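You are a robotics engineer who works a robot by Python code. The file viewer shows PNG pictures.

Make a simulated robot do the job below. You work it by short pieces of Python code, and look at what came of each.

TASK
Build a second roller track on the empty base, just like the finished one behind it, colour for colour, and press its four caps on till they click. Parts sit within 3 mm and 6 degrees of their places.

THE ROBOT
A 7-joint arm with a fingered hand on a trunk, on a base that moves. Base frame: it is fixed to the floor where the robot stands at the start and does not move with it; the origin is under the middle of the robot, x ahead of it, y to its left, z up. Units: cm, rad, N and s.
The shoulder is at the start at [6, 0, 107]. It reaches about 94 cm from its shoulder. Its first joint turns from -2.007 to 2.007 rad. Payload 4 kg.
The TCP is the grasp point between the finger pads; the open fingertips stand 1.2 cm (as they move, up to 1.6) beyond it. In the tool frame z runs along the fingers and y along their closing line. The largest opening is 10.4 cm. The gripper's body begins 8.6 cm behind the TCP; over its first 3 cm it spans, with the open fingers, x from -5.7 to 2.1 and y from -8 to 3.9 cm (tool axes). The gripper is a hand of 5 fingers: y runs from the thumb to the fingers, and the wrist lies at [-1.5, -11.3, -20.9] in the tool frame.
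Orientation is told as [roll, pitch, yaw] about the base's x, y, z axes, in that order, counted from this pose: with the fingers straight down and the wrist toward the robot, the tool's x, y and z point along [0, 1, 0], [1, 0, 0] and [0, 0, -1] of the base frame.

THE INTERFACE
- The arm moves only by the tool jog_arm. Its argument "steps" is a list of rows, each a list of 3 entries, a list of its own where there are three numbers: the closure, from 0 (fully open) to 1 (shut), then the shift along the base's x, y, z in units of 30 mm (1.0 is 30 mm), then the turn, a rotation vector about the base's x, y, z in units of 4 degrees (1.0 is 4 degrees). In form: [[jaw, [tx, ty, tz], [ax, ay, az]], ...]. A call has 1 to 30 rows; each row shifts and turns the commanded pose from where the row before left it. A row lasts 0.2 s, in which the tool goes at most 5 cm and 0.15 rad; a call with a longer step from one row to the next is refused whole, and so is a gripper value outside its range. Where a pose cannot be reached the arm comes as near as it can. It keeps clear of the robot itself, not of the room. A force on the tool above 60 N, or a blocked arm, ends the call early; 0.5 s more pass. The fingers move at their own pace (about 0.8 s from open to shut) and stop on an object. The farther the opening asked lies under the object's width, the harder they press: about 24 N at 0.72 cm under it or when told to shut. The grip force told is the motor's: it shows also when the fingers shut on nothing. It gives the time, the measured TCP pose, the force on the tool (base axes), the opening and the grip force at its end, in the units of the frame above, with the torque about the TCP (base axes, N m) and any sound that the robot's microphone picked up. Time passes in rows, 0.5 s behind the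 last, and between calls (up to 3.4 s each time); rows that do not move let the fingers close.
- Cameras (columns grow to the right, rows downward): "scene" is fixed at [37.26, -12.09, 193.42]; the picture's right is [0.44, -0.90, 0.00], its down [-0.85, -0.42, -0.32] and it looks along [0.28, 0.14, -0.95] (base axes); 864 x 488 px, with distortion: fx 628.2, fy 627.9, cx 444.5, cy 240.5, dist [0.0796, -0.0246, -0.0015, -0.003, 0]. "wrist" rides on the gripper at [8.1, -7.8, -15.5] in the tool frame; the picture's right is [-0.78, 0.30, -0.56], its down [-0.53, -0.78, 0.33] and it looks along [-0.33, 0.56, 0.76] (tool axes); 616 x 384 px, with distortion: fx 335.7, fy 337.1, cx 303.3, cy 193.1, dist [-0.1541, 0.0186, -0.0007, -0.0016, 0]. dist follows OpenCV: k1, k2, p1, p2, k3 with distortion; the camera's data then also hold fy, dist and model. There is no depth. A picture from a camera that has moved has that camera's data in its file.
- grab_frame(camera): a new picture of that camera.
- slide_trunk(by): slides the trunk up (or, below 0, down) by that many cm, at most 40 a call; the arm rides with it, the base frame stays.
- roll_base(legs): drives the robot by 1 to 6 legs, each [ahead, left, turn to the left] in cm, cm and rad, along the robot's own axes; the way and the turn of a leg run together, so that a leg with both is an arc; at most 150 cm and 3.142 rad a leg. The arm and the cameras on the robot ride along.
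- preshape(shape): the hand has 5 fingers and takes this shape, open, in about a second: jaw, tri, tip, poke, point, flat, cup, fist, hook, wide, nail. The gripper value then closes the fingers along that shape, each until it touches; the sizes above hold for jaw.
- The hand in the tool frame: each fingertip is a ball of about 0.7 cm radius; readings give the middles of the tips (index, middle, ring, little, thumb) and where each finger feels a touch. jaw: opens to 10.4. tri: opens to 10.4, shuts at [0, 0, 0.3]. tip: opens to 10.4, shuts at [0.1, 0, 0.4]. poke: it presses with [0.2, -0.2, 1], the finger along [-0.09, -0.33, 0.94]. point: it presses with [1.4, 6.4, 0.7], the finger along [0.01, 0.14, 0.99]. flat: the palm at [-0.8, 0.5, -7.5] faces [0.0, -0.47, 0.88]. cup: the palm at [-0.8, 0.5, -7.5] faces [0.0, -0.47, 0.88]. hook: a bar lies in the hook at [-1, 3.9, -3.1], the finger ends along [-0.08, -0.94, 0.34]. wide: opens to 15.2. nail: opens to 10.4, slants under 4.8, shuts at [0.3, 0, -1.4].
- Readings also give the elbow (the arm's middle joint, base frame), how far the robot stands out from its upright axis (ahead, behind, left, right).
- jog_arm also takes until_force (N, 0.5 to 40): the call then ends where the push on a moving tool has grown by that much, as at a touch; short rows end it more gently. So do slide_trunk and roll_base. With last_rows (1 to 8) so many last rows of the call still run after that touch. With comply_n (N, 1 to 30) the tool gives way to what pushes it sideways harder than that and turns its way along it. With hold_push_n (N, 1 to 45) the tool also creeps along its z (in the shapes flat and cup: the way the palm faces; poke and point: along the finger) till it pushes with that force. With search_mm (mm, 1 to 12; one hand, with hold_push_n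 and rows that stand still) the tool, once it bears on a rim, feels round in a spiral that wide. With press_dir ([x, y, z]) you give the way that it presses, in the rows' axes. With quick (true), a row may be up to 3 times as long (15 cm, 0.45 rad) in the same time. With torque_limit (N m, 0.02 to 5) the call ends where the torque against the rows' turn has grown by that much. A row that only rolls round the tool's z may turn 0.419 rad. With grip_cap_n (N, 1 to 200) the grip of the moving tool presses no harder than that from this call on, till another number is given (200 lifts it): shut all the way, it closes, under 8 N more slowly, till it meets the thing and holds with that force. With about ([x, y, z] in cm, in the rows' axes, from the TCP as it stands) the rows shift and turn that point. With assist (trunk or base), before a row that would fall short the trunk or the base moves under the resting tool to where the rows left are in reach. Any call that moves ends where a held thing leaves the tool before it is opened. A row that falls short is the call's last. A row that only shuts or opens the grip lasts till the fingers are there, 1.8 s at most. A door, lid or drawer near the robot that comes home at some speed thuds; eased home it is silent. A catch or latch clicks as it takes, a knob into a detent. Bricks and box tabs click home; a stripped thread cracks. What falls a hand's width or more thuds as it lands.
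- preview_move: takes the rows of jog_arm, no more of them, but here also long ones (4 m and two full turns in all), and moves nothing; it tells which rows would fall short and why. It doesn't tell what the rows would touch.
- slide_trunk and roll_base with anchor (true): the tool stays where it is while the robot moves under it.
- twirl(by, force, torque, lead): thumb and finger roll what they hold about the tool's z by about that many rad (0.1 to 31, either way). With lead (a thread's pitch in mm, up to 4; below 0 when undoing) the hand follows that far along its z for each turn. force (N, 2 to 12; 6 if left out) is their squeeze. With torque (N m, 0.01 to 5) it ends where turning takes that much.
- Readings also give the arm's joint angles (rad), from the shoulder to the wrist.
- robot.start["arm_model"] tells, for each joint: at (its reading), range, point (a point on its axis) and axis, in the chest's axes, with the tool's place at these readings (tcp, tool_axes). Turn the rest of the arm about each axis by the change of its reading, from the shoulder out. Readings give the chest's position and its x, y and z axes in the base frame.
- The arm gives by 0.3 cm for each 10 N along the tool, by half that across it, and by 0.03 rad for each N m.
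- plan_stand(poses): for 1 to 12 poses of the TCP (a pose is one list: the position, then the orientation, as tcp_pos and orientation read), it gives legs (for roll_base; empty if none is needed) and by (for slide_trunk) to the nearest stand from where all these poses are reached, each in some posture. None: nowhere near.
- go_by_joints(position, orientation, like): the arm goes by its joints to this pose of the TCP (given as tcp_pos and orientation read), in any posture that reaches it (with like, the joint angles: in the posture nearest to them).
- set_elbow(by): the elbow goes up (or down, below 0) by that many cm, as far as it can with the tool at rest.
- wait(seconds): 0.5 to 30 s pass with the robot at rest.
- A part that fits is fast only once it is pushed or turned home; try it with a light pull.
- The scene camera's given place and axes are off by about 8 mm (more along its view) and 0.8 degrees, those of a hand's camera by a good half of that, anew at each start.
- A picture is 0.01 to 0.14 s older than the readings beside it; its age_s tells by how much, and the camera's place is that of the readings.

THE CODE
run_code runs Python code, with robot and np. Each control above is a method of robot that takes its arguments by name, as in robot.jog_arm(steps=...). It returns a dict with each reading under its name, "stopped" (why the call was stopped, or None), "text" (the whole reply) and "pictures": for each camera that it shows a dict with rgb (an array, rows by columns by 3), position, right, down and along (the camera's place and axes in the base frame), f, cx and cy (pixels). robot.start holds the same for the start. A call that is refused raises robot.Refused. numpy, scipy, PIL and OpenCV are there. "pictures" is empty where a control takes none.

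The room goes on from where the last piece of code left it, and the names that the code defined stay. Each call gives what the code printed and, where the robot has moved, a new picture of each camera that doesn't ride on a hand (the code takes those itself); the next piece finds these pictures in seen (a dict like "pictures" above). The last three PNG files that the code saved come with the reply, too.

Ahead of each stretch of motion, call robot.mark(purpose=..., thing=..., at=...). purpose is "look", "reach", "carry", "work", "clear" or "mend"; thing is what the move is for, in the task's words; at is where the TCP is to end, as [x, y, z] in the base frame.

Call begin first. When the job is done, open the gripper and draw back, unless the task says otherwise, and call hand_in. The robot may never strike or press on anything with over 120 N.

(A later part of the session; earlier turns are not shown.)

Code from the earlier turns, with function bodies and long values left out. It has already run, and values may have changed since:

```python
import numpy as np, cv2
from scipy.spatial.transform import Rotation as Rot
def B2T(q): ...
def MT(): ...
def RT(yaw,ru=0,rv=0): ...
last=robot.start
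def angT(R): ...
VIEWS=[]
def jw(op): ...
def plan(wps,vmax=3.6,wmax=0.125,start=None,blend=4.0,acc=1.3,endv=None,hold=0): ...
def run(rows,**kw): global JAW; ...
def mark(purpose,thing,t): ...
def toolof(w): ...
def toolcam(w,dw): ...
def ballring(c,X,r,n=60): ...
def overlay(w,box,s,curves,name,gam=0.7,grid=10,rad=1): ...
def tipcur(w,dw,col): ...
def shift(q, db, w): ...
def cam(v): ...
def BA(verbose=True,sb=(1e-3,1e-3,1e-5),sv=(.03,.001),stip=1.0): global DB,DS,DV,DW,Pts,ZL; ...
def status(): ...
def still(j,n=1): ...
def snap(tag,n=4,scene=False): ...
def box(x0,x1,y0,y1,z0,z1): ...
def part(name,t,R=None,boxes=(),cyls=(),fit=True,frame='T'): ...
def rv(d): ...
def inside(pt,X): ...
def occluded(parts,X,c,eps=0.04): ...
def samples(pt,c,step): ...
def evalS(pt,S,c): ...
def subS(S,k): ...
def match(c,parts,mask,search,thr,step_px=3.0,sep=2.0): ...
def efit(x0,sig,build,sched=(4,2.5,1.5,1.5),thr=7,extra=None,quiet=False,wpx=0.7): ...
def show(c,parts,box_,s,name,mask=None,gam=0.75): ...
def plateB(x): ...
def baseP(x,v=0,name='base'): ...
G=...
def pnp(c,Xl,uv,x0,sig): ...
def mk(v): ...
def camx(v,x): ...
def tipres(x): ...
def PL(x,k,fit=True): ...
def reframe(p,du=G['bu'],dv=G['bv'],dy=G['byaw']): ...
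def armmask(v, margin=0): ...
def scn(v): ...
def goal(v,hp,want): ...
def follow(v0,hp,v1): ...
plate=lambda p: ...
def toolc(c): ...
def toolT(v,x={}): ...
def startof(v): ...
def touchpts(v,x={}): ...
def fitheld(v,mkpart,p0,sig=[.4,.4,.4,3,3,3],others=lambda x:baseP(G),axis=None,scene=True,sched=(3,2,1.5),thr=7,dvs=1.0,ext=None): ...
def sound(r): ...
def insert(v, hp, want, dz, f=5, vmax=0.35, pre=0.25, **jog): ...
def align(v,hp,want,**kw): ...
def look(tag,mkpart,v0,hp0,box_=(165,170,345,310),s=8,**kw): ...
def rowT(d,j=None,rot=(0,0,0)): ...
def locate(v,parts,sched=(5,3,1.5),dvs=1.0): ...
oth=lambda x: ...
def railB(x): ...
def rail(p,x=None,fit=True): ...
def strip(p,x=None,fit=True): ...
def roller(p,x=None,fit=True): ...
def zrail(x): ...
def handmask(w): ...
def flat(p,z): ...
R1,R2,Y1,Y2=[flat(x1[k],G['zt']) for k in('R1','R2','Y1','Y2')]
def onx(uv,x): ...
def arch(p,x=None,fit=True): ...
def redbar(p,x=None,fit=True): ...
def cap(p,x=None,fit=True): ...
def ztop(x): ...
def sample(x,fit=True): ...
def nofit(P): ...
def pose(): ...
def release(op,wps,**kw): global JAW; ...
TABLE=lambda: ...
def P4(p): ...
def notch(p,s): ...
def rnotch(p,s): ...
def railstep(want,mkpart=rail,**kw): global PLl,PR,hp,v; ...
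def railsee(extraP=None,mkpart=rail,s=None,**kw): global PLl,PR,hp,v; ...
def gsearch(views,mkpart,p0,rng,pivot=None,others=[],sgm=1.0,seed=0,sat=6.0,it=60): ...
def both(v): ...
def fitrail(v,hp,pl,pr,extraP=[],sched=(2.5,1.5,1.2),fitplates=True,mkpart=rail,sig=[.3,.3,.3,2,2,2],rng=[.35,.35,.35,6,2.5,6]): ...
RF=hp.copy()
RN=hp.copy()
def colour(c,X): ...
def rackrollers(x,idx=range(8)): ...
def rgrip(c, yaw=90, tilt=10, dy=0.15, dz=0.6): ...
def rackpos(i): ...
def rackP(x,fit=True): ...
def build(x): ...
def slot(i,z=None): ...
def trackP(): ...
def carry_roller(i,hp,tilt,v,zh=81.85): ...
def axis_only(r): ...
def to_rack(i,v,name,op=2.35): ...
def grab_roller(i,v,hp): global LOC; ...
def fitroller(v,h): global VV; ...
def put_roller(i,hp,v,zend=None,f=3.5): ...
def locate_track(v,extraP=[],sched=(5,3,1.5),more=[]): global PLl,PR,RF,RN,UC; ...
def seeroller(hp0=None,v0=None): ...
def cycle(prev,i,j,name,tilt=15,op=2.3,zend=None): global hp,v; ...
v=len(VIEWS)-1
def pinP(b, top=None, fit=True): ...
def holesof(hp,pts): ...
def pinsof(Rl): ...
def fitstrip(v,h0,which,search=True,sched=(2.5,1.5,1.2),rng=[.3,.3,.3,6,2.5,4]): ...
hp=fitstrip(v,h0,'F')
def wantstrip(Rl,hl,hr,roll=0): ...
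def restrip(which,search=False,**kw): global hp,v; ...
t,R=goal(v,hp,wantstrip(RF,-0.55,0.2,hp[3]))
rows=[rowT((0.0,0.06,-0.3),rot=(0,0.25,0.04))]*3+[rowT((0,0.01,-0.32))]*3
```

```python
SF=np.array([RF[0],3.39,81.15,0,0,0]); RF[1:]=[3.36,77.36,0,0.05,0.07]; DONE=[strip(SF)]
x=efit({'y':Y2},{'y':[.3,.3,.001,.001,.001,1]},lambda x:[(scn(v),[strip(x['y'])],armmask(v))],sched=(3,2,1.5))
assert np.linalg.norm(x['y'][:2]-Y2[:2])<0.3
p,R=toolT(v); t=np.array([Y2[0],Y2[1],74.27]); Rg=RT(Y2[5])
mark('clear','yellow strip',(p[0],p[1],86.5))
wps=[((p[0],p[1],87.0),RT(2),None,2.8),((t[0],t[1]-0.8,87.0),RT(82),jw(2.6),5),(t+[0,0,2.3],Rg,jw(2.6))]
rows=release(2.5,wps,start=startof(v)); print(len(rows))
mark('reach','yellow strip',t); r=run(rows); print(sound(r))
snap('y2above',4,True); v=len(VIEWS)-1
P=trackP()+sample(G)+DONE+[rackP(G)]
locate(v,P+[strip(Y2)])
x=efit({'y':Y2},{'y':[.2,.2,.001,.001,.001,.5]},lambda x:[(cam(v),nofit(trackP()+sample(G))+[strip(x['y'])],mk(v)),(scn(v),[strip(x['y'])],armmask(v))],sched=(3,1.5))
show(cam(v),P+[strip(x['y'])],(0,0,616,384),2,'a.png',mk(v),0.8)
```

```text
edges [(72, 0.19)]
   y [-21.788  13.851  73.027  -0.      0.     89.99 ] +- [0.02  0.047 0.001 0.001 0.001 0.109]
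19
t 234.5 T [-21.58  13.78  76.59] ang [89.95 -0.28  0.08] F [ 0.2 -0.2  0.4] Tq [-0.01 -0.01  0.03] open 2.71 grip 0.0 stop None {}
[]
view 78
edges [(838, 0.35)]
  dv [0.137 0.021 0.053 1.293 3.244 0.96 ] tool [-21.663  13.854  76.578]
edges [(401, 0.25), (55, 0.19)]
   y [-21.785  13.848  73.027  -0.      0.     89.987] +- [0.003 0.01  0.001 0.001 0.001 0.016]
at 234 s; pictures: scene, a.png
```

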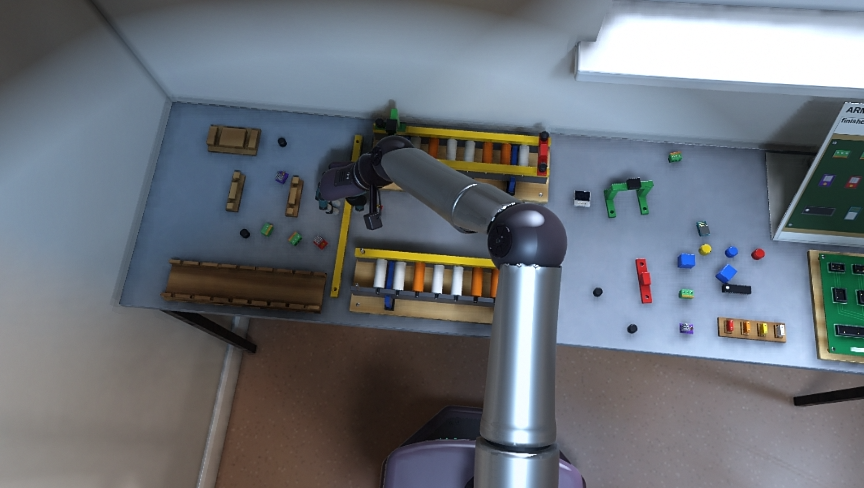

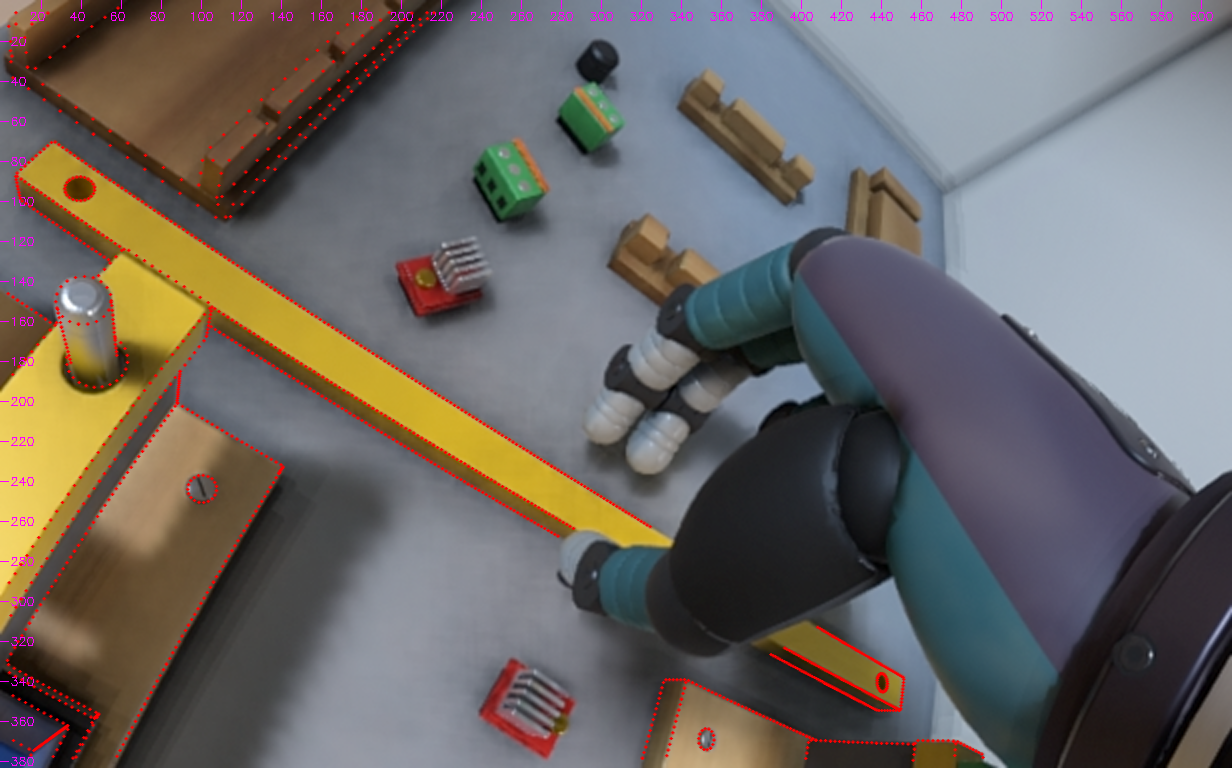

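```python
Y2=x['y']
t=np.array([Y2[0]-0.07,Y2[1],74.27]); Rg=RT(Y2[5],0,0)
r=run(plan([(t+[0,0,1.2],Rg,jw(2.5),0.5),(t,Rg,jw(2.4))],start=startof(v),vmax=0.6,acc=0.6),until_force=3)
snap('y2pre',3,False); v=len(VIEWS)-1
P=trackP()+sample(G)+DONE+[rackP(G)]
locate(v,P+[strip(Y2)]); p,R=toolT(v); d=t-p; print(d)
if np.linalg.norm(d)<0.35:
    r=run(([rowT(d)] if np.linalg.norm(d)>0.1 else [])+still(1.0),grip_cap_n=11)
    snap('y2grip',4,True); v=len(VIEWS)-1
    locate(v,P)
    x=efit({'y':Y2},{'y':[.2,.2,.05,.5,.5,1.5]},lambda x:[(cam(v),nofit(trackP()+sample(G))+[strip(x['y'])],mk(v)),(scn(v),[strip(x['y'])],armmask(v))],sched=(6,3,1.5))
    hp=x['y']; print(touchpts(v)); print(last['fingertips'])
    show(cam(v),P+[strip(hp)],(0,0,616,384),2,'a.png',mk(v),0.8)
```

```text
t 235.9 T [-21.86  13.8   74.22] ang [89.93  0.11  0.09] F [-0.1  0.1  1. ] Tq [ 0.01 -0.    0.02] open 2.42 grip 0.0 stop None {'touch': [[1.25, 2.02, 1.18], None, None, None, None]}
view 79
edges [(735, 0.32)]
  dv [ 0.104 -0.015 -0.032  0.07   3.119  0.645] tool [-21.923  13.868  74.279]
[ 0.068 -0.019 -0.009]
t 236.8 T [-21.88  13.86  74.26] ang [89.9   0.19  0.18] F [-1.5  1.   2.2] Tq [ 0.02 -0.04 -0.01] open 0.72 grip 9.5 stop None {'mean force': [-0.13, 0.1, 1.57], 'touch': [[0.94, 0.46, 0.5], [-0.93, 0.52, 0.49], None, None, [0.15, -1.08, 0.48]]}
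view 80
edges [(352, 0.66)]
  dv [ 0.098 -0.007 -0.026 -1.061  2.805 -0.571] tool [-21.94   13.917  74.337]
edges [(374, 0.18), (51, 0.28)]
   y [-21.73   13.82   72.984  -0.132  -0.255  90.031] +- [0.01  0.026 0.017 0.218 0.216 0.061]
[array([-22.403,  12.978,  73.839]), array([-22.461,  14.848,  73.848]), array([-20.862,  13.766,  73.854])]
[[0.85, 0.95, 0.46], [-0.95, 1.03, 0.55], [-2.54, -0.68, -5.41], [-3.58, -0.85, -6.21], [-0.04, -1.63, 0.41]]
at 237 s; pictures: scene, a.png
```

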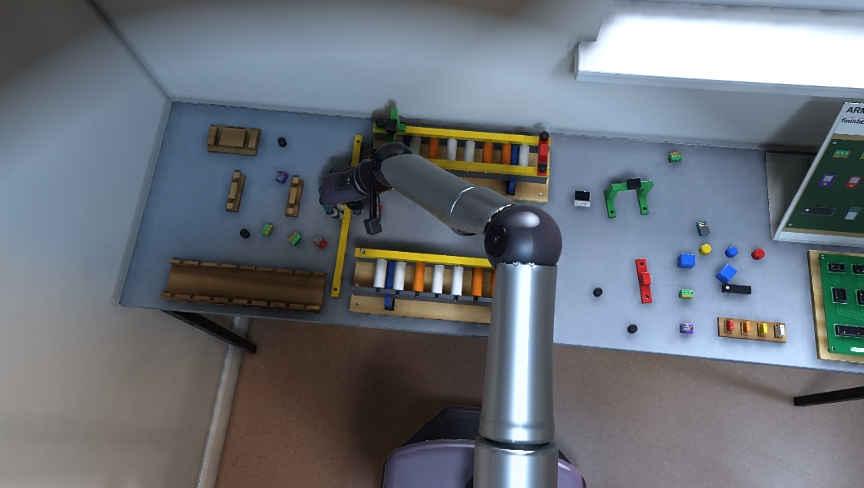

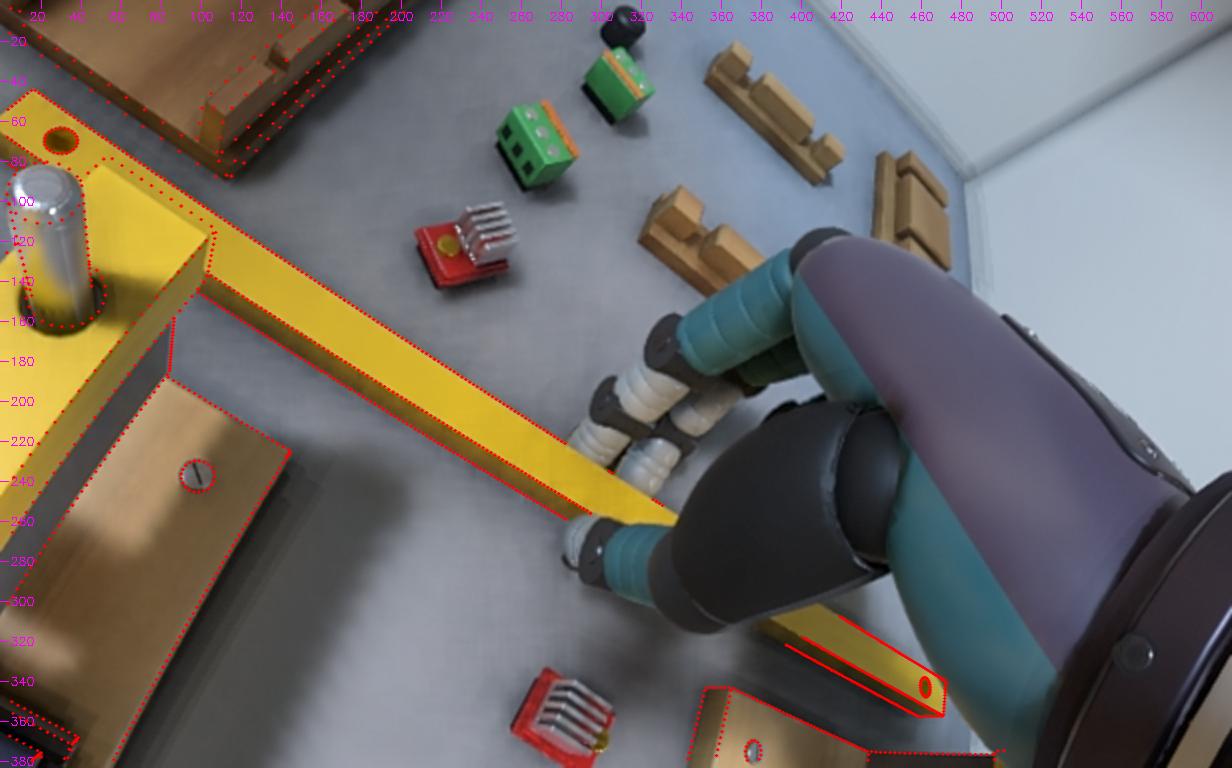

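```python
def rowsT(rows,start):
    p,R=start; out=[]
    for j,d,a in rows:
        for k in range(4):
            p=p+np.array(d)*3/4; R=Rot.from_rotvec(np.radians(np.array(a)*4/4)).as_matrix()@R; out.append((B2T(p),MT()@R))
    return out
def boxdist(X,b):
    b=np.array(b,float).reshape(3,2); d=np.maximum(np.maximum(b[:,0]-X,X-b[:,1]),0); return np.linalg.norm(d,axis=-1)
OBS={'sample':(-18.5,18.5,19.8,32.2,73,74.2),'sample2':(-17.6,17.6,21,31,73,84.7),'sarch':(-14,-11.8,22,30,80,89.8),'track':(-17.6,17.6,-5,5,73,82.4),'pinsL':(-16.4,-15.6,-3.8,3.8,80,84.05),'pinsR':(15.6,16.4,-3.8,3.8,80,84.05),'rack':(-54,-24,-7,1,73,75.5),'wall':(-70,70,37.3,40,0,200)}
def clear(rows,start,pts,obs=OBS,skip=0):
    tr=rowsT(rows,start)[skip:]; X=np.array([p+np.array(pts)@R.T for p,R in tr])
    for k,b in obs.items():
        d=boxdist(X,b).min(1); i=d.argmin(); print('  %-8s %.2f at row %.1f'%(k,d[i],(i+skip+1)/4),tr[i][0].round(1))
p,R=toolT(v)
spts=(holesof(hp,[(a,b,c) for a in np.linspace(-17.5,17.5,71) for b in(-.7,.7) for c in(0,1.15)])-p)@R
want=np.array([RN[0],RN[1],84.95,0,-0.9,-1.0]); t,Rn=goal(v,hp,want)
wps=[((p[0],p[1]-0.5,80.0),MT().T@R,None,3.5),((-21.3,2.5,87.4),RT(87),None,5),((-8,-3,87.4),RT(32),None,5),((t[0]-0.7,t[1],87.2),Rn,None,1.0),(t,Rn,None)]
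rows=plan(wps,start=startof(v),vmax=2.8,acc=0.9,wmax=0.11); print(len(rows)); clear(rows,startof(v),spts)
print(robot.preview_move(steps=rows)['text'].split('\nfingertips')[0])
```

```text
24
  sample   2.53 at row 0.2 [-21.9  13.9  74.5]
  sample2  0.46 at row 7.8 [-20.5   3.6  86.4]
  sarch    3.02 at row 8.5 [-19.5   2.4  87. ]
  track    2.28 at row 24.0 [-0.1 -3.1 86.3]
  pinsL    0.65 at row 24.0 [-0.1 -3.1 86.3]
  pinsR    1.15 at row 24.0 [-0.1 -3.1 86.3]
  rack     1.57 at row 1.5 [-21.9  13.8  75.7]
  wall     5.99 at row 0.2 [-21.9  13.9  74.5]
every row is in reach
at 237 s; pictures: scene
```

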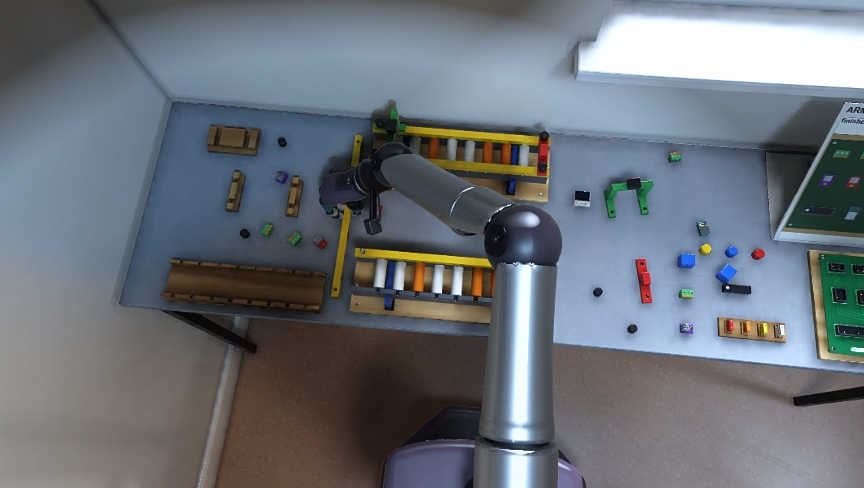

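```python
wps=[((p[0],p[1]-0.5,80.5),MT().T@R,None,3.5),((-21.9,0.0,88.0),RT(90),None,4),((-9,-3.2,87.8),RT(38),None,5),((t[0]-0.7,t[1],87.4),Rn,None,1.0),(t,Rn,None)]
rows=plan(wps,start=startof(v),vmax=2.8,acc=0.9,wmax=0.11); print(len(rows)); clear(rows,startof(v),spts)
mark('carry','yellow strip',t-[0,0,3.8]); r=run(rows); print(sound(r))
restrip('N',True)
show(cam(v),VV[0][1],(0,0,616,384),2,'a.png',mk(v),0.8)
```

```text
25
  sample   2.53 at row 0.2 [-21.9  13.9  74.5]
  sample2  3.19 at row 8.5 [-21.1   1.3  87.2]
  sarch    5.61 at row 9.5 [-19.7  -0.2  87.8]
  track    2.28 at row 25.0 [-0.1 -3.1 86.3]
  pinsL    0.65 at row 25.0 [-0.1 -3.1 86.3]
  pinsR    1.15 at row 25.0 [-0.1 -3.1 86.3]
  rack     1.57 at row 0.8 [-21.9  13.9  74.8]
  wall     5.99 at row 0.2 [-21.9  13.9  74.5]
t 242.4 T [-0.01 -3.18 86.15] ang [-1.11  0.16 -1.42] F [ 0.6  0.3 -0.6] Tq [ 0.03 -0.01 -0.01] open 0.78 grip 10.7 stop None {'touch': [[0.97, 0.49, 0.41], [-0.85, 0.61, 0.39], None, None, [-0.13, -0.84, 0.32]]}
[]
view 81
edges [(2083, 0.35)]
  dv [-0.135 -0.174 -0.094 -0.678 -1.274  0.802] tool [-0.169 -3.098 86.228]
expected [-0.235 -3.306 84.872 -0.237 -1.577 -1.028]
search -0.811 from -0.446 [ 0.08  0.14 -0.14 -2.94 -0.24  4.  ]
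edges [(2312, 0.27), (1116, 0.31)]
   hp [-0.088 -3.268 84.867 -3.044 -2.05   2.959] +- [0.024 0.012 0.025 0.277 0.14  0.071]
   r [-0.075 -3.34  77.4   -0.318  0.046  0.025] +- [0.009 0.007 0.015 0.108 0.029 0.024]
hole-pin L [ 0.013 -0.798  0.309] R [-0.05   0.869  1.435] tool [-0.142 -3.102 86.233] zin [0.22]
at 242 s; pictures: scene, b.png, a.png
```

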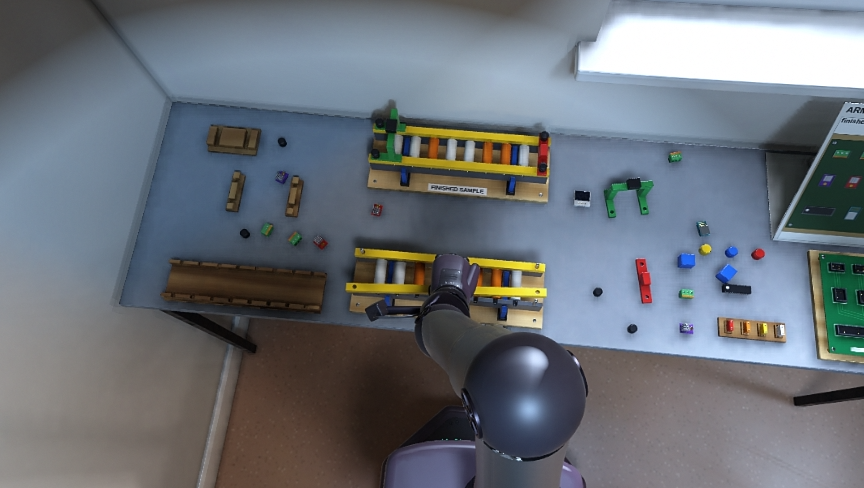

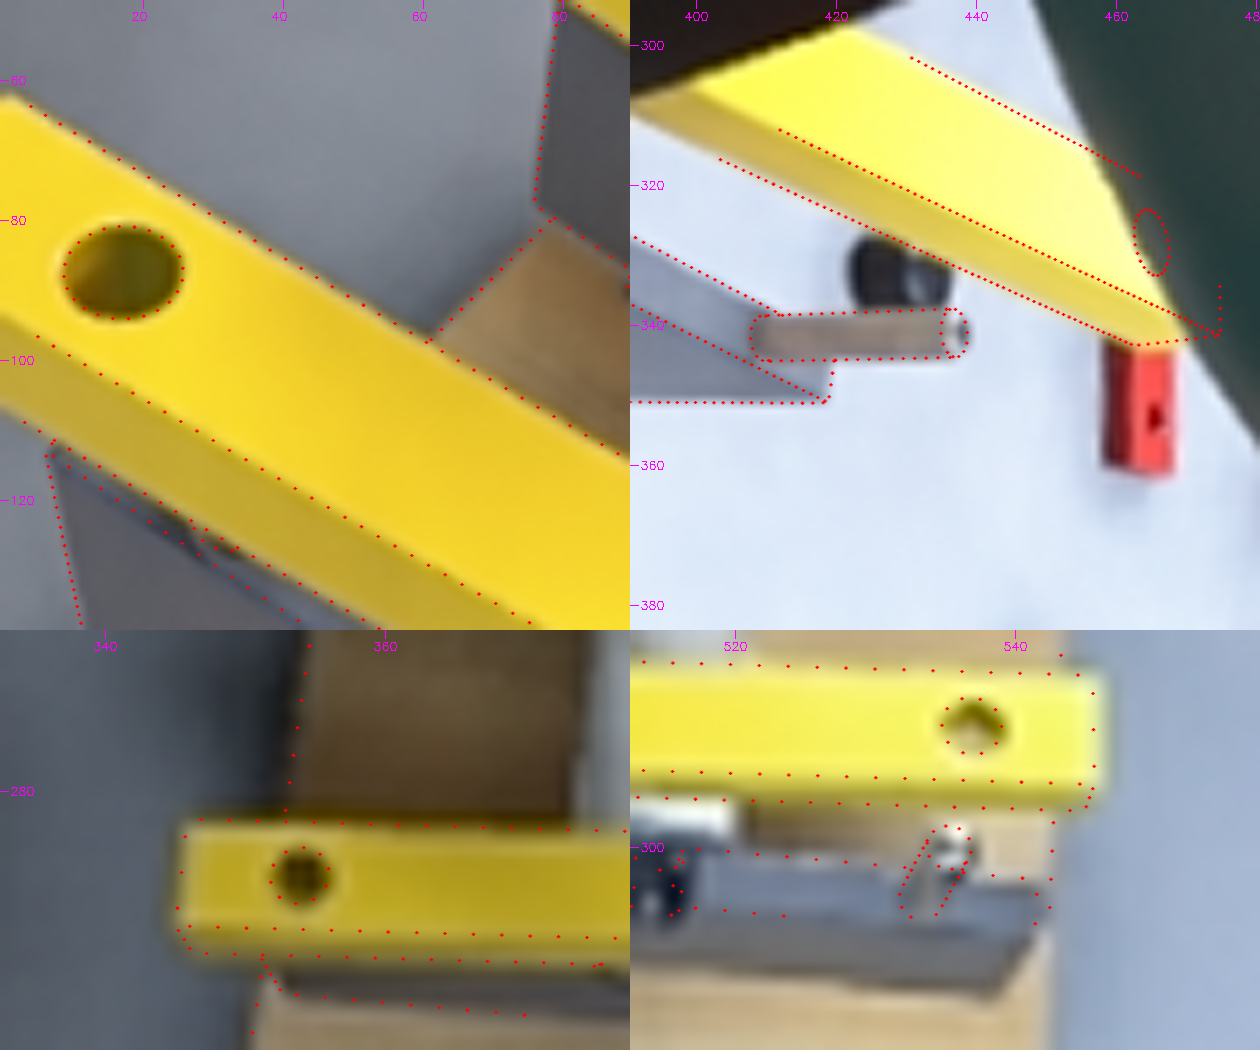

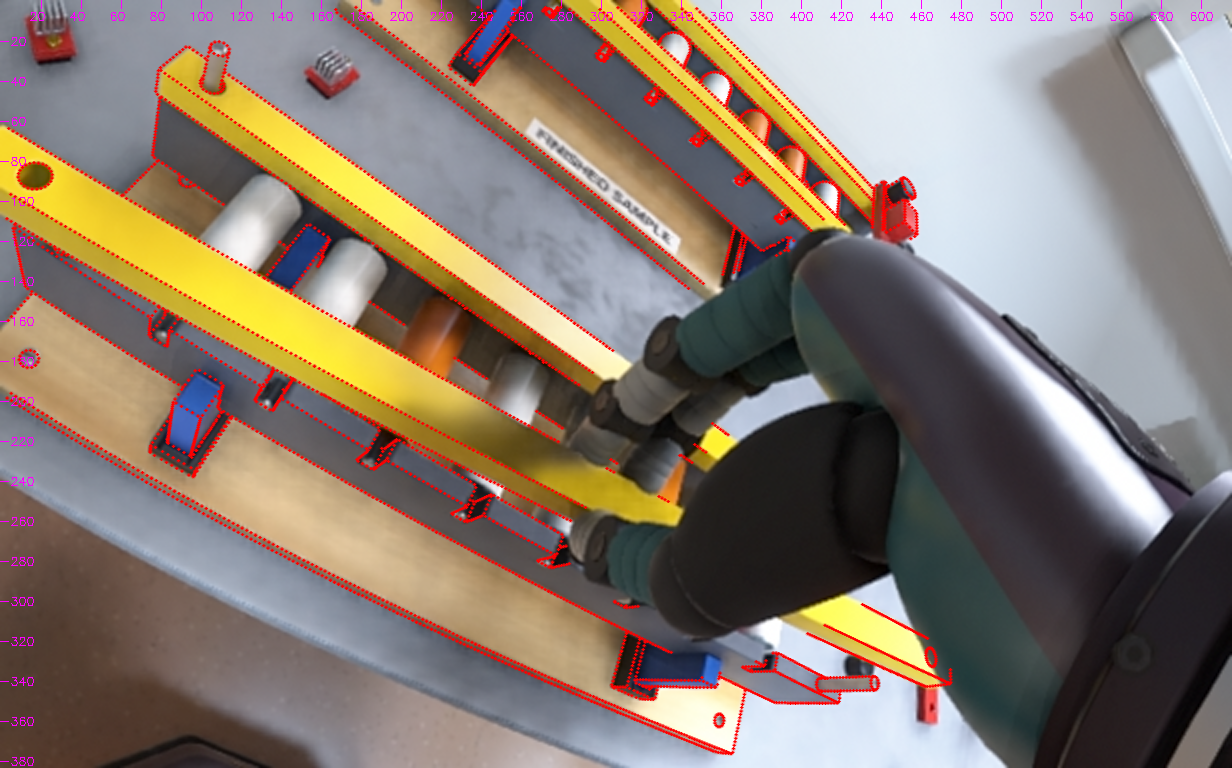

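```python
r=align(v,hp,wantstrip(RN,0.28,0.8,-0.5),vmax=0.5,acc=0.4,wmax=0.02)
restrip('N',True,rng=[.15,.15,.15,2,1,1.5])
```

```text
t 243.8 T [ 0.09 -3.32 85.75] ang [-4.01  2.53 -0.04] F [-0.2 -0.   0.3] Tq [ 0.   -0.02  0.  ] open 0.78 grip 11.2 stop None {'touch': [[0.86, 0.45, 0.39], [-0.94, 0.6, 0.47], None, None, [0.03, -0.87, 0.34]]}
view 82
edges [(2246, 0.36)]
  dv [-0.131 -0.153 -0.106  1.45  -0.959  0.255] tool [-0.104 -3.238 85.889]
expected [-0.091 -3.35  84.517 -0.684 -0.598 -0.004]
search -0.832 from -0.792 [ 0.01  0.01 -0.02  0.06  0.32 -0.24]
edges [(2388, 0.28), (1087, 0.32)]
   hp [-0.118 -3.361 84.535 -0.688 -1.046 -0.599] +- [0.027 0.013 0.025 0.269 0.139 0.074]
   r [-0.061 -3.334 77.394 -0.1    0.044  0.063] +- [0.009 0.008 0.015 0.104 0.029 0.024]
hole-pin L [-0.059  0.144  0.241] R [-0.066 -0.222  0.851] tool [-0.073 -3.24  85.886] zin [0.198]
at 244 s; pictures: scene, b.png
```

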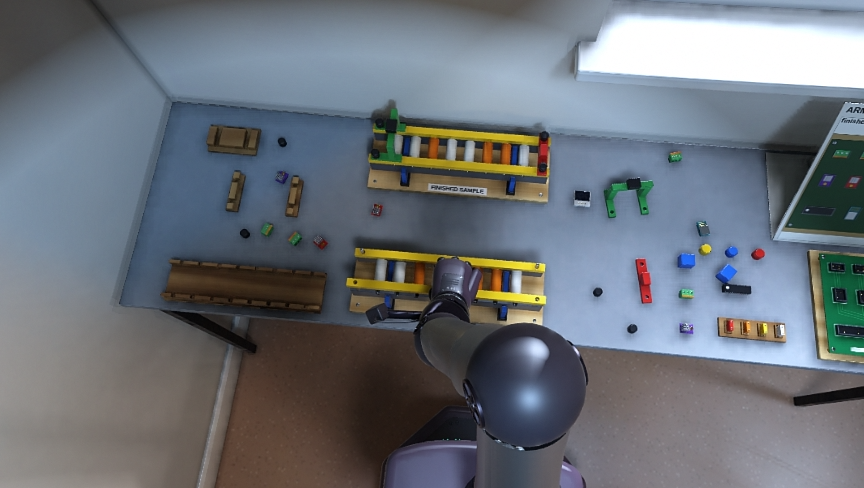

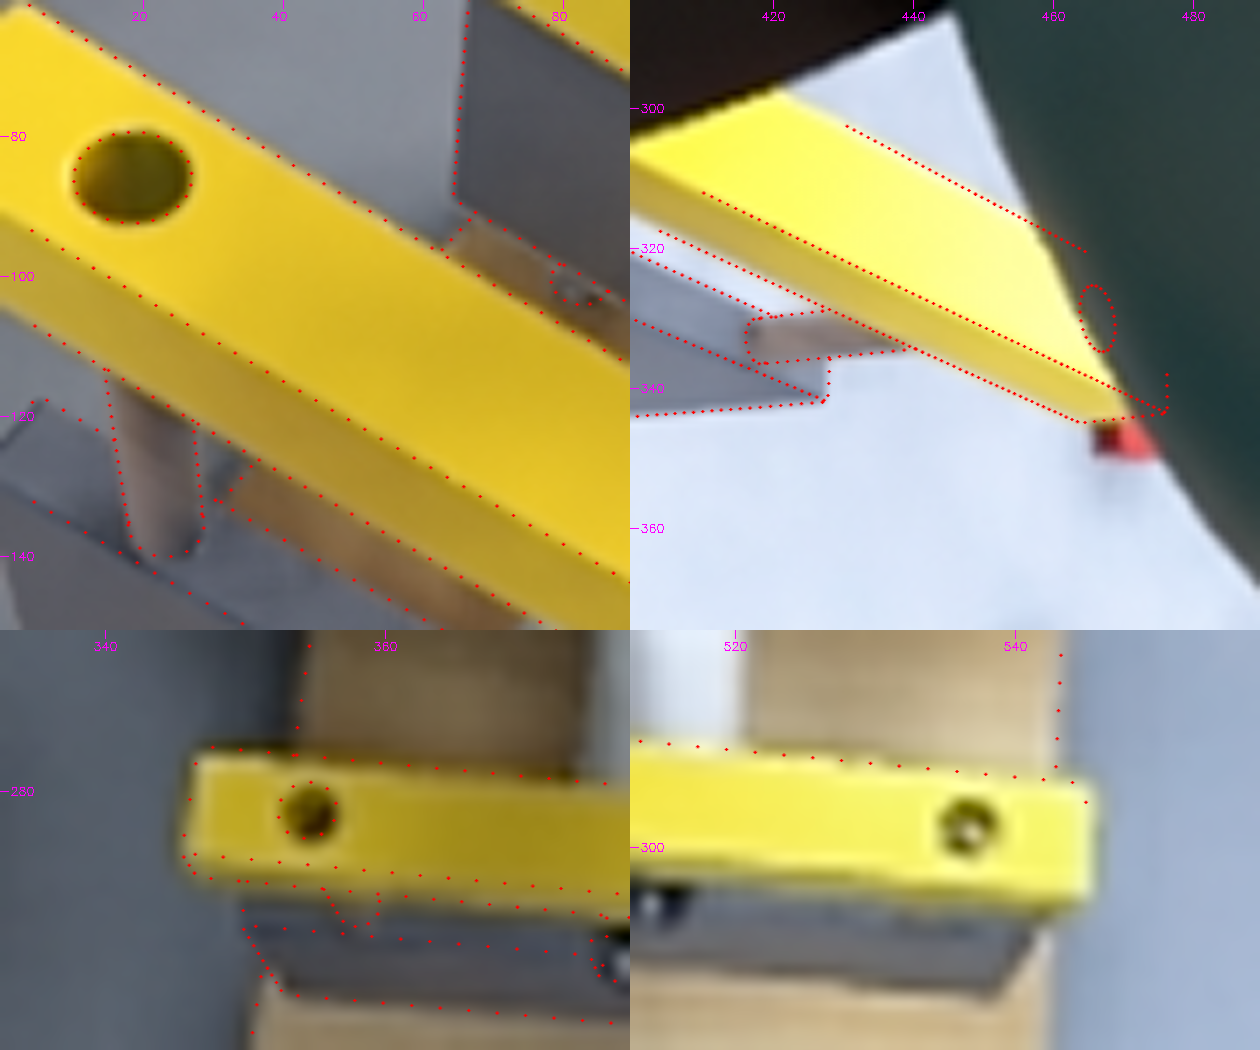

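```python
t1,R=goal(v,hp,wantstrip(RN,0.2,0.85,hp[3])); 
rows=plan([(t1,R,None)],start=startof(v),vmax=0.3,acc=0.4,wmax=0.012)+[rowT((0,0.0,-0.08))]+[rowT((0,0.0,-0.2))]*3
r=run(rows,until_force=2.5)
restrip('N',True,rng=[.15,.15,.2,2,2.5,1.5])
```

```text
t 245.8 T [ 0.14 -3.29 85.29] ang [-3.51  2.53 -0.12] F [-0.1 -0.5  0. ] Tq [-0.03  0.02 -0.02] open 0.73 grip 11.1 stop stopped in row 6: the force on the tool changed by as much as was asked; the commanded pose now lies on the row's line, as far along as the tool got {'touch': [[0.94, 0.5, 0.38], [-0.93, 0.58, 0.46], None, None, [0.03, -0.89, 0.28]]}
view 83
edges [(2198, 0.37)]
  dv [-0.102 -0.148 -0.059  2.765 -1.201 -0.286] tool [-0.084 -3.261 85.34 ]
expected [-0.124 -3.384 83.989 -0.734 -1.191 -0.159]
search -0.838 from -0.606 [ 0.01 -0.02  0.   -0.22  1.14 -0.54]
edges [(2382, 0.3), (1078, 0.31)]
   hp [-0.139 -3.408 83.992 -1.309 -0.282 -0.808] +- [0.027 0.013 0.022 0.277 0.13  0.072]
   r [-0.059 -3.331 77.391 -0.128  0.04   0.072] +- [0.009 0.008 0.015 0.108 0.029 0.026]
hole-pin L [-0.083  0.154 -0.087] R [-0.086 -0.336  0.099] tool [-0.055 -3.26  85.338] zin [0.192]
at 246 s; pictures: scene, b.png
```

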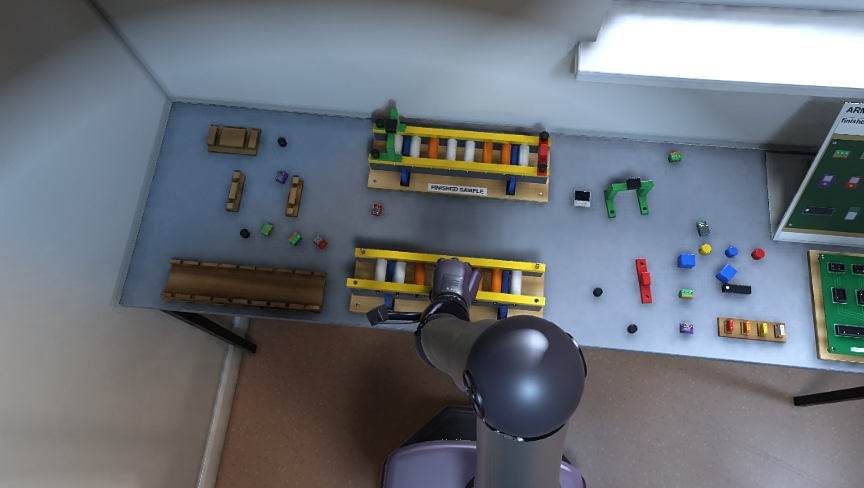

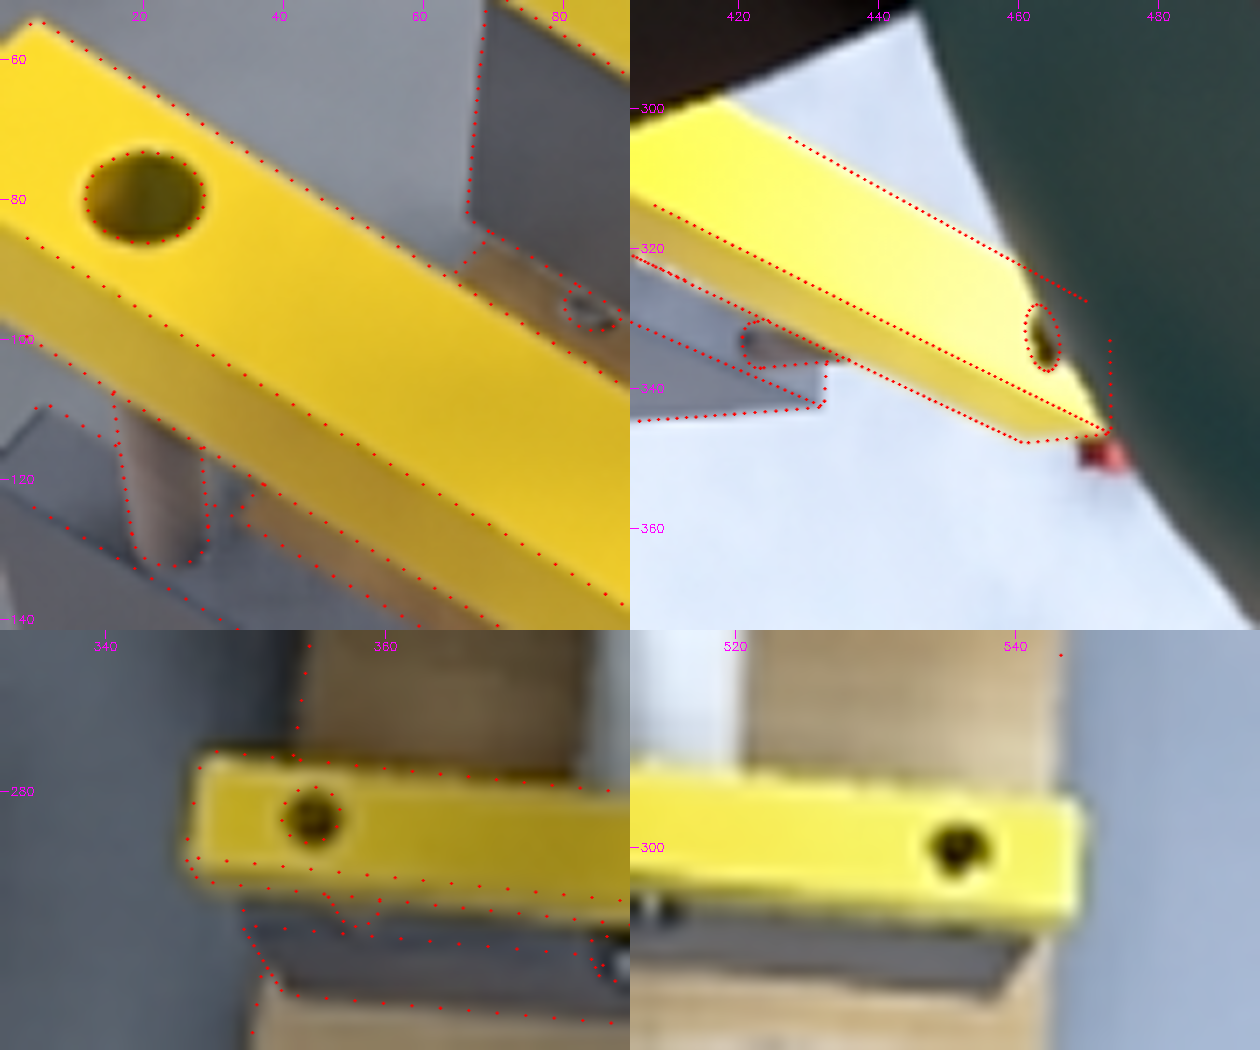

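```python
w=wantstrip(RN,0.12,0.5,-0.7); w[5]+=0.12
t1,R=goal(v,hp,w)
rows=[rowT((0,0,0.2))]+plan([(t1,R,None)],start=(startof(v)[0]+[0,0,0.2],startof(v)[1]),vmax=0.3,acc=0.4,wmax=0.012)
r=run(rows)
restrip('N',True,rng=[.15,.15,.2,2,1.5,1.5])
for k in (82,83,84): print(angT(MT().T@toolT(k)[1]))
```

```text
t 246.9 T [ 0.24 -3.21 85.65] ang [-2.65  3.25 -0.17] F [ 0.2 -0.2  0.2] Tq [ 0.01 -0.    0.01] open 0.73 grip 11.4 stop None {'touch': [[0.92, 0.5, 0.43], [-0.91, 0.6, 0.41], None, None, [0.04, -0.99, 0.27]]}
view 84
edges [(2254, 0.37)]
  dv [-0.062 -0.09  -0.022  1.119 -0.146 -1.632] tool [ 0.047 -3.117 85.709]
expected [-0.035 -3.248 84.362 -0.546 -0.342  0.036]
search -0.836 from -0.796 [ 0.03 -0.   -0.    0.05  0.56 -0.09]
edges [(2424, 0.3), (1093, 0.32)]
   hp [-0.026 -3.247 84.369 -0.314 -0.014 -0.171] +- [0.027 0.013 0.022 0.274 0.129 0.073]
   r [-0.066 -3.33  77.382 -0.111  0.037  0.05 ] +- [0.009 0.008 0.014 0.103 0.029 0.024]
hole-pin L [0.036 0.132 0.378] R [0.036 0.008 0.407] tool [ 0.064 -3.118 85.708] zin [0.183]
[-4.045  2.506 -0.057]
[-3.581  2.464 -0.151]
[-2.726  3.233 -0.143]
at 247 s; pictures: scene, b.png
```

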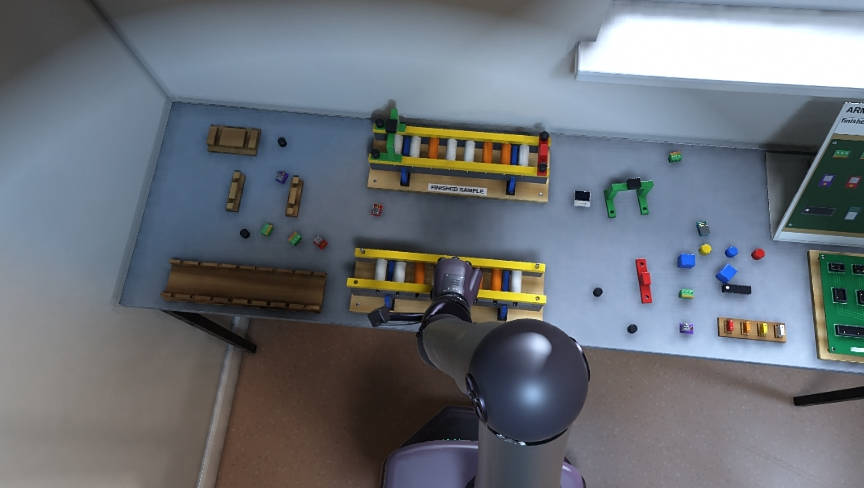

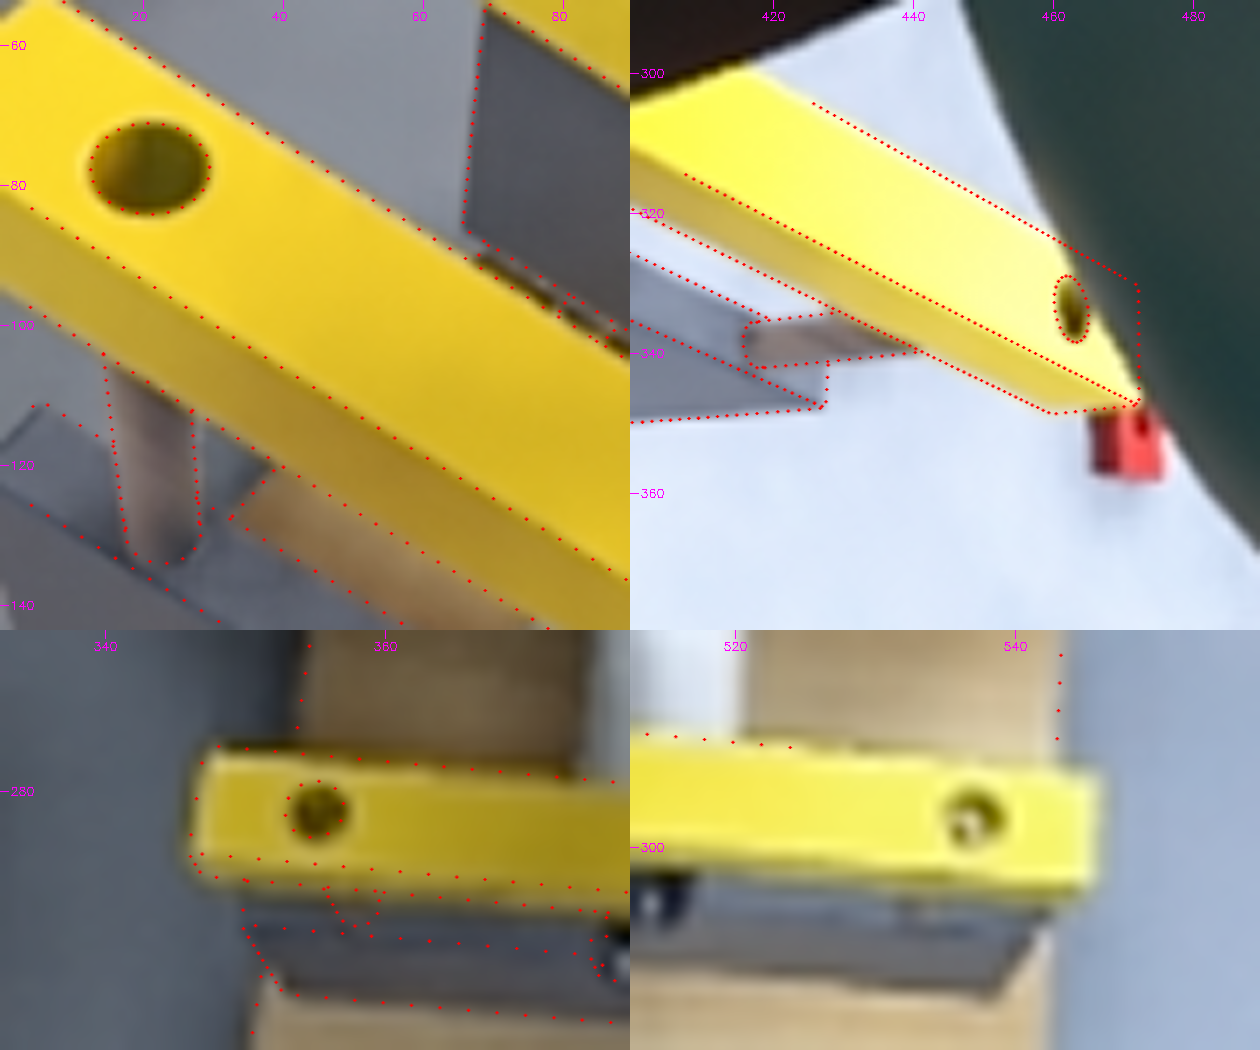

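```python
rows=[rowT((-0.035,-0.07,-0.1),rot=(0,0,0.33))]+[rowT((0,0.0,-0.15))]+[rowT((0,0.0,-0.2))]*4
r=run(rows,until_force=3.5)
restrip('N',True,rng=[.15,.15,.2,2,2.5,1.5])
```

```text
t 248.5 T [ 0.29 -3.32 84.57] ang [-2.17  3.19 -0.19] F [ 0.1 -0.  -0.3] Tq [0.03 0.02 0.  ] open 0.73 grip 11.2 stop None {'touch': [[0.87, 0.47, 0.44], [-0.88, 0.49, 0.34], None, None, [-0.02, -0.92, 0.19]]}
view 85
edges [(2070, 0.35)]
  dv [-0.147 -0.204 -0.134 -0.341  0.649 -0.277] tool [ 0.    -3.219 84.649]
expected [-0.087 -3.351 83.31  -0.38  -0.068  0.324]
search -0.842 from -0.807 [ 0.03 -0.01  0.   -0.14  0.37 -0.18]
edges [(2306, 0.29), (1047, 0.32)]
   hp [-0.064 -3.369 83.327 -0.922  0.124  0.077] +- [0.027 0.012 0.021 0.26  0.122 0.07 ]
   r [-0.061 -3.328 77.389 -0.276  0.034  0.089] +- [0.009 0.008 0.015 0.127 0.029 0.026]
hole-pin L [-0.007 -0.069 -0.632] R [-0.007 -0.076 -0.682] tool [ 0.012 -3.217 84.65 ] zin [0.167]
at 249 s; pictures: scene, b.png
```

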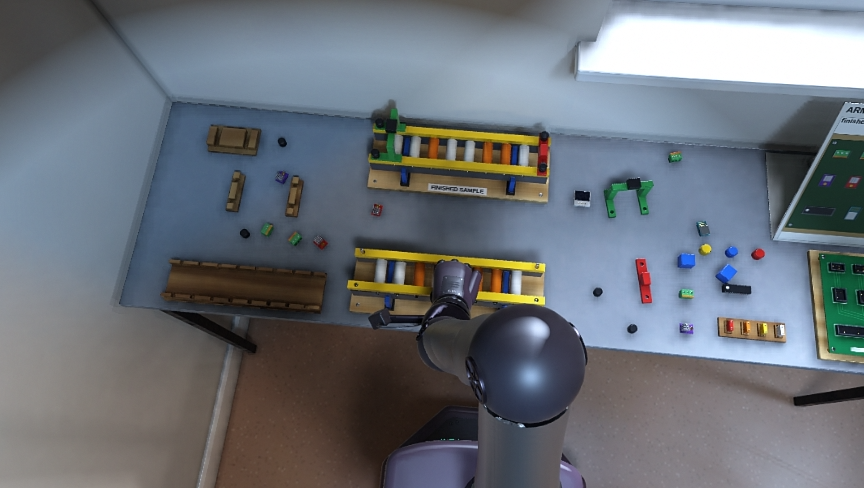

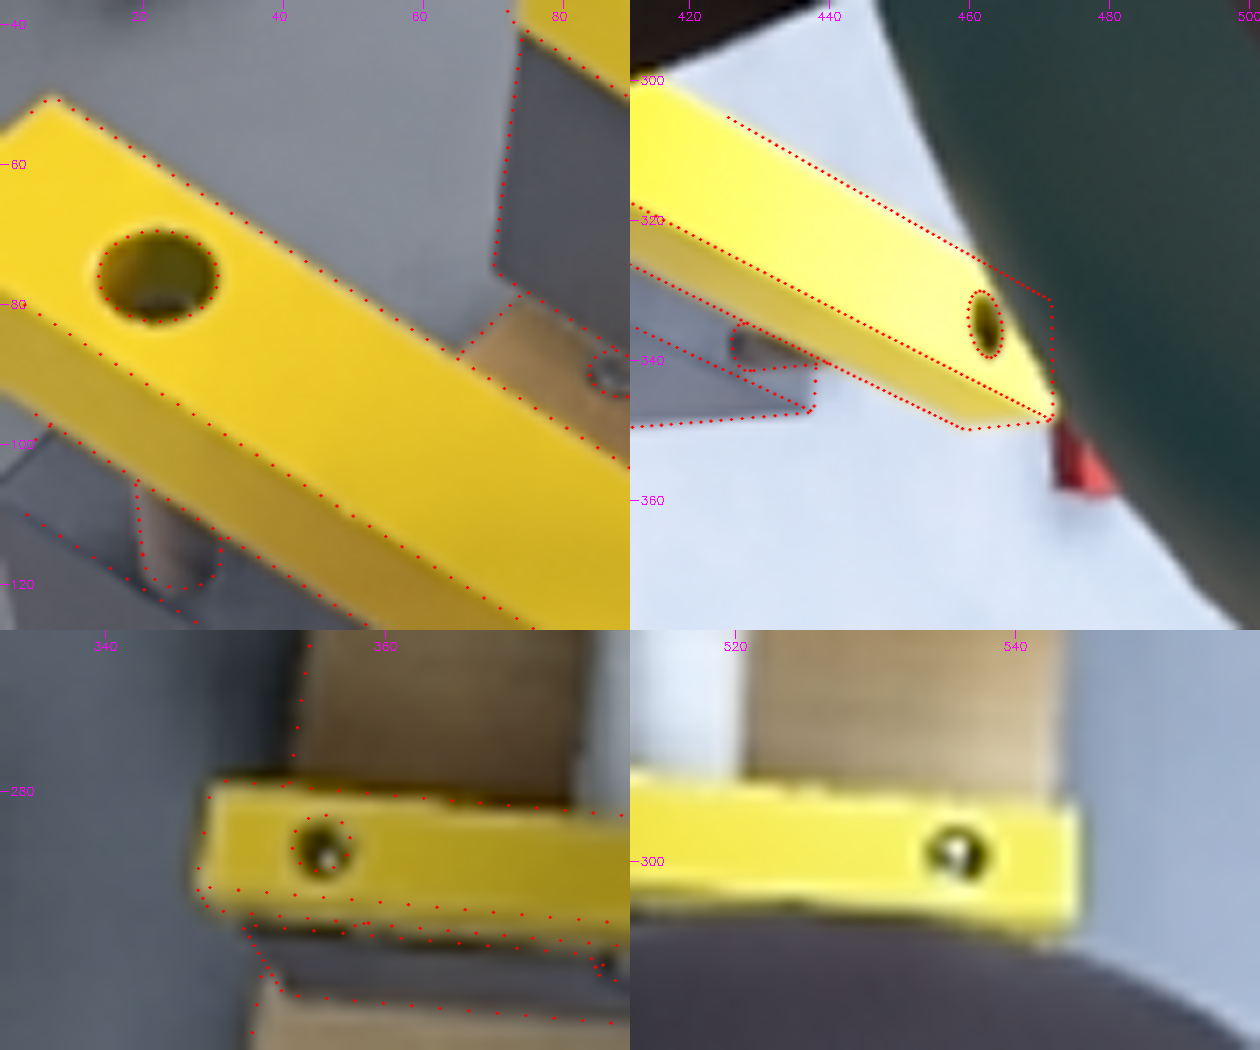

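```python
rows=[rowT((0.0,0.02,-0.33))]*3+[rowT((0,0.0,-0.32))]*4
r=run(rows,until_force=3)
restrip('N',False)
```

```text
t 250.4 T [ 0.17 -3.12 82.39] ang [-2.1   3.18 -0.15] F [-0.1 -0.6  1.6] Tq [-0.05  0.02  0.02] open 0.73 grip 10.9 stop None {'touch': [[0.89, 0.57, 0.44], [-0.93, 0.47, 0.44], None, None, [-0.02, -0.89, 0.31]]}
view 86
edges [(1999, 0.42)]
  dv [-0.137 -0.13  -0.097  2.619 -0.868 -2.179] tool [-0.035 -3.122 82.434]
expected [-0.11  -3.276 81.112 -0.99   0.091 -0.007]
edges [(2118, 0.29), (999, 0.31)]
   hp [-0.063 -3.28  81.112 -1.48  -0.118  0.14 ] +- [0.029 0.013 0.023 0.262 0.137 0.078]
   r [-0.056 -3.321 77.386  0.106  0.032  0.097] +- [0.01  0.008 0.016 0.13  0.029 0.028]
hole-pin L [-0.011  0.041 -2.911] R [-0.011  0.065 -2.828] tool [ 0.002 -3.123 82.427] zin [0.161]
at 250 s; pictures: scene, b.png
```

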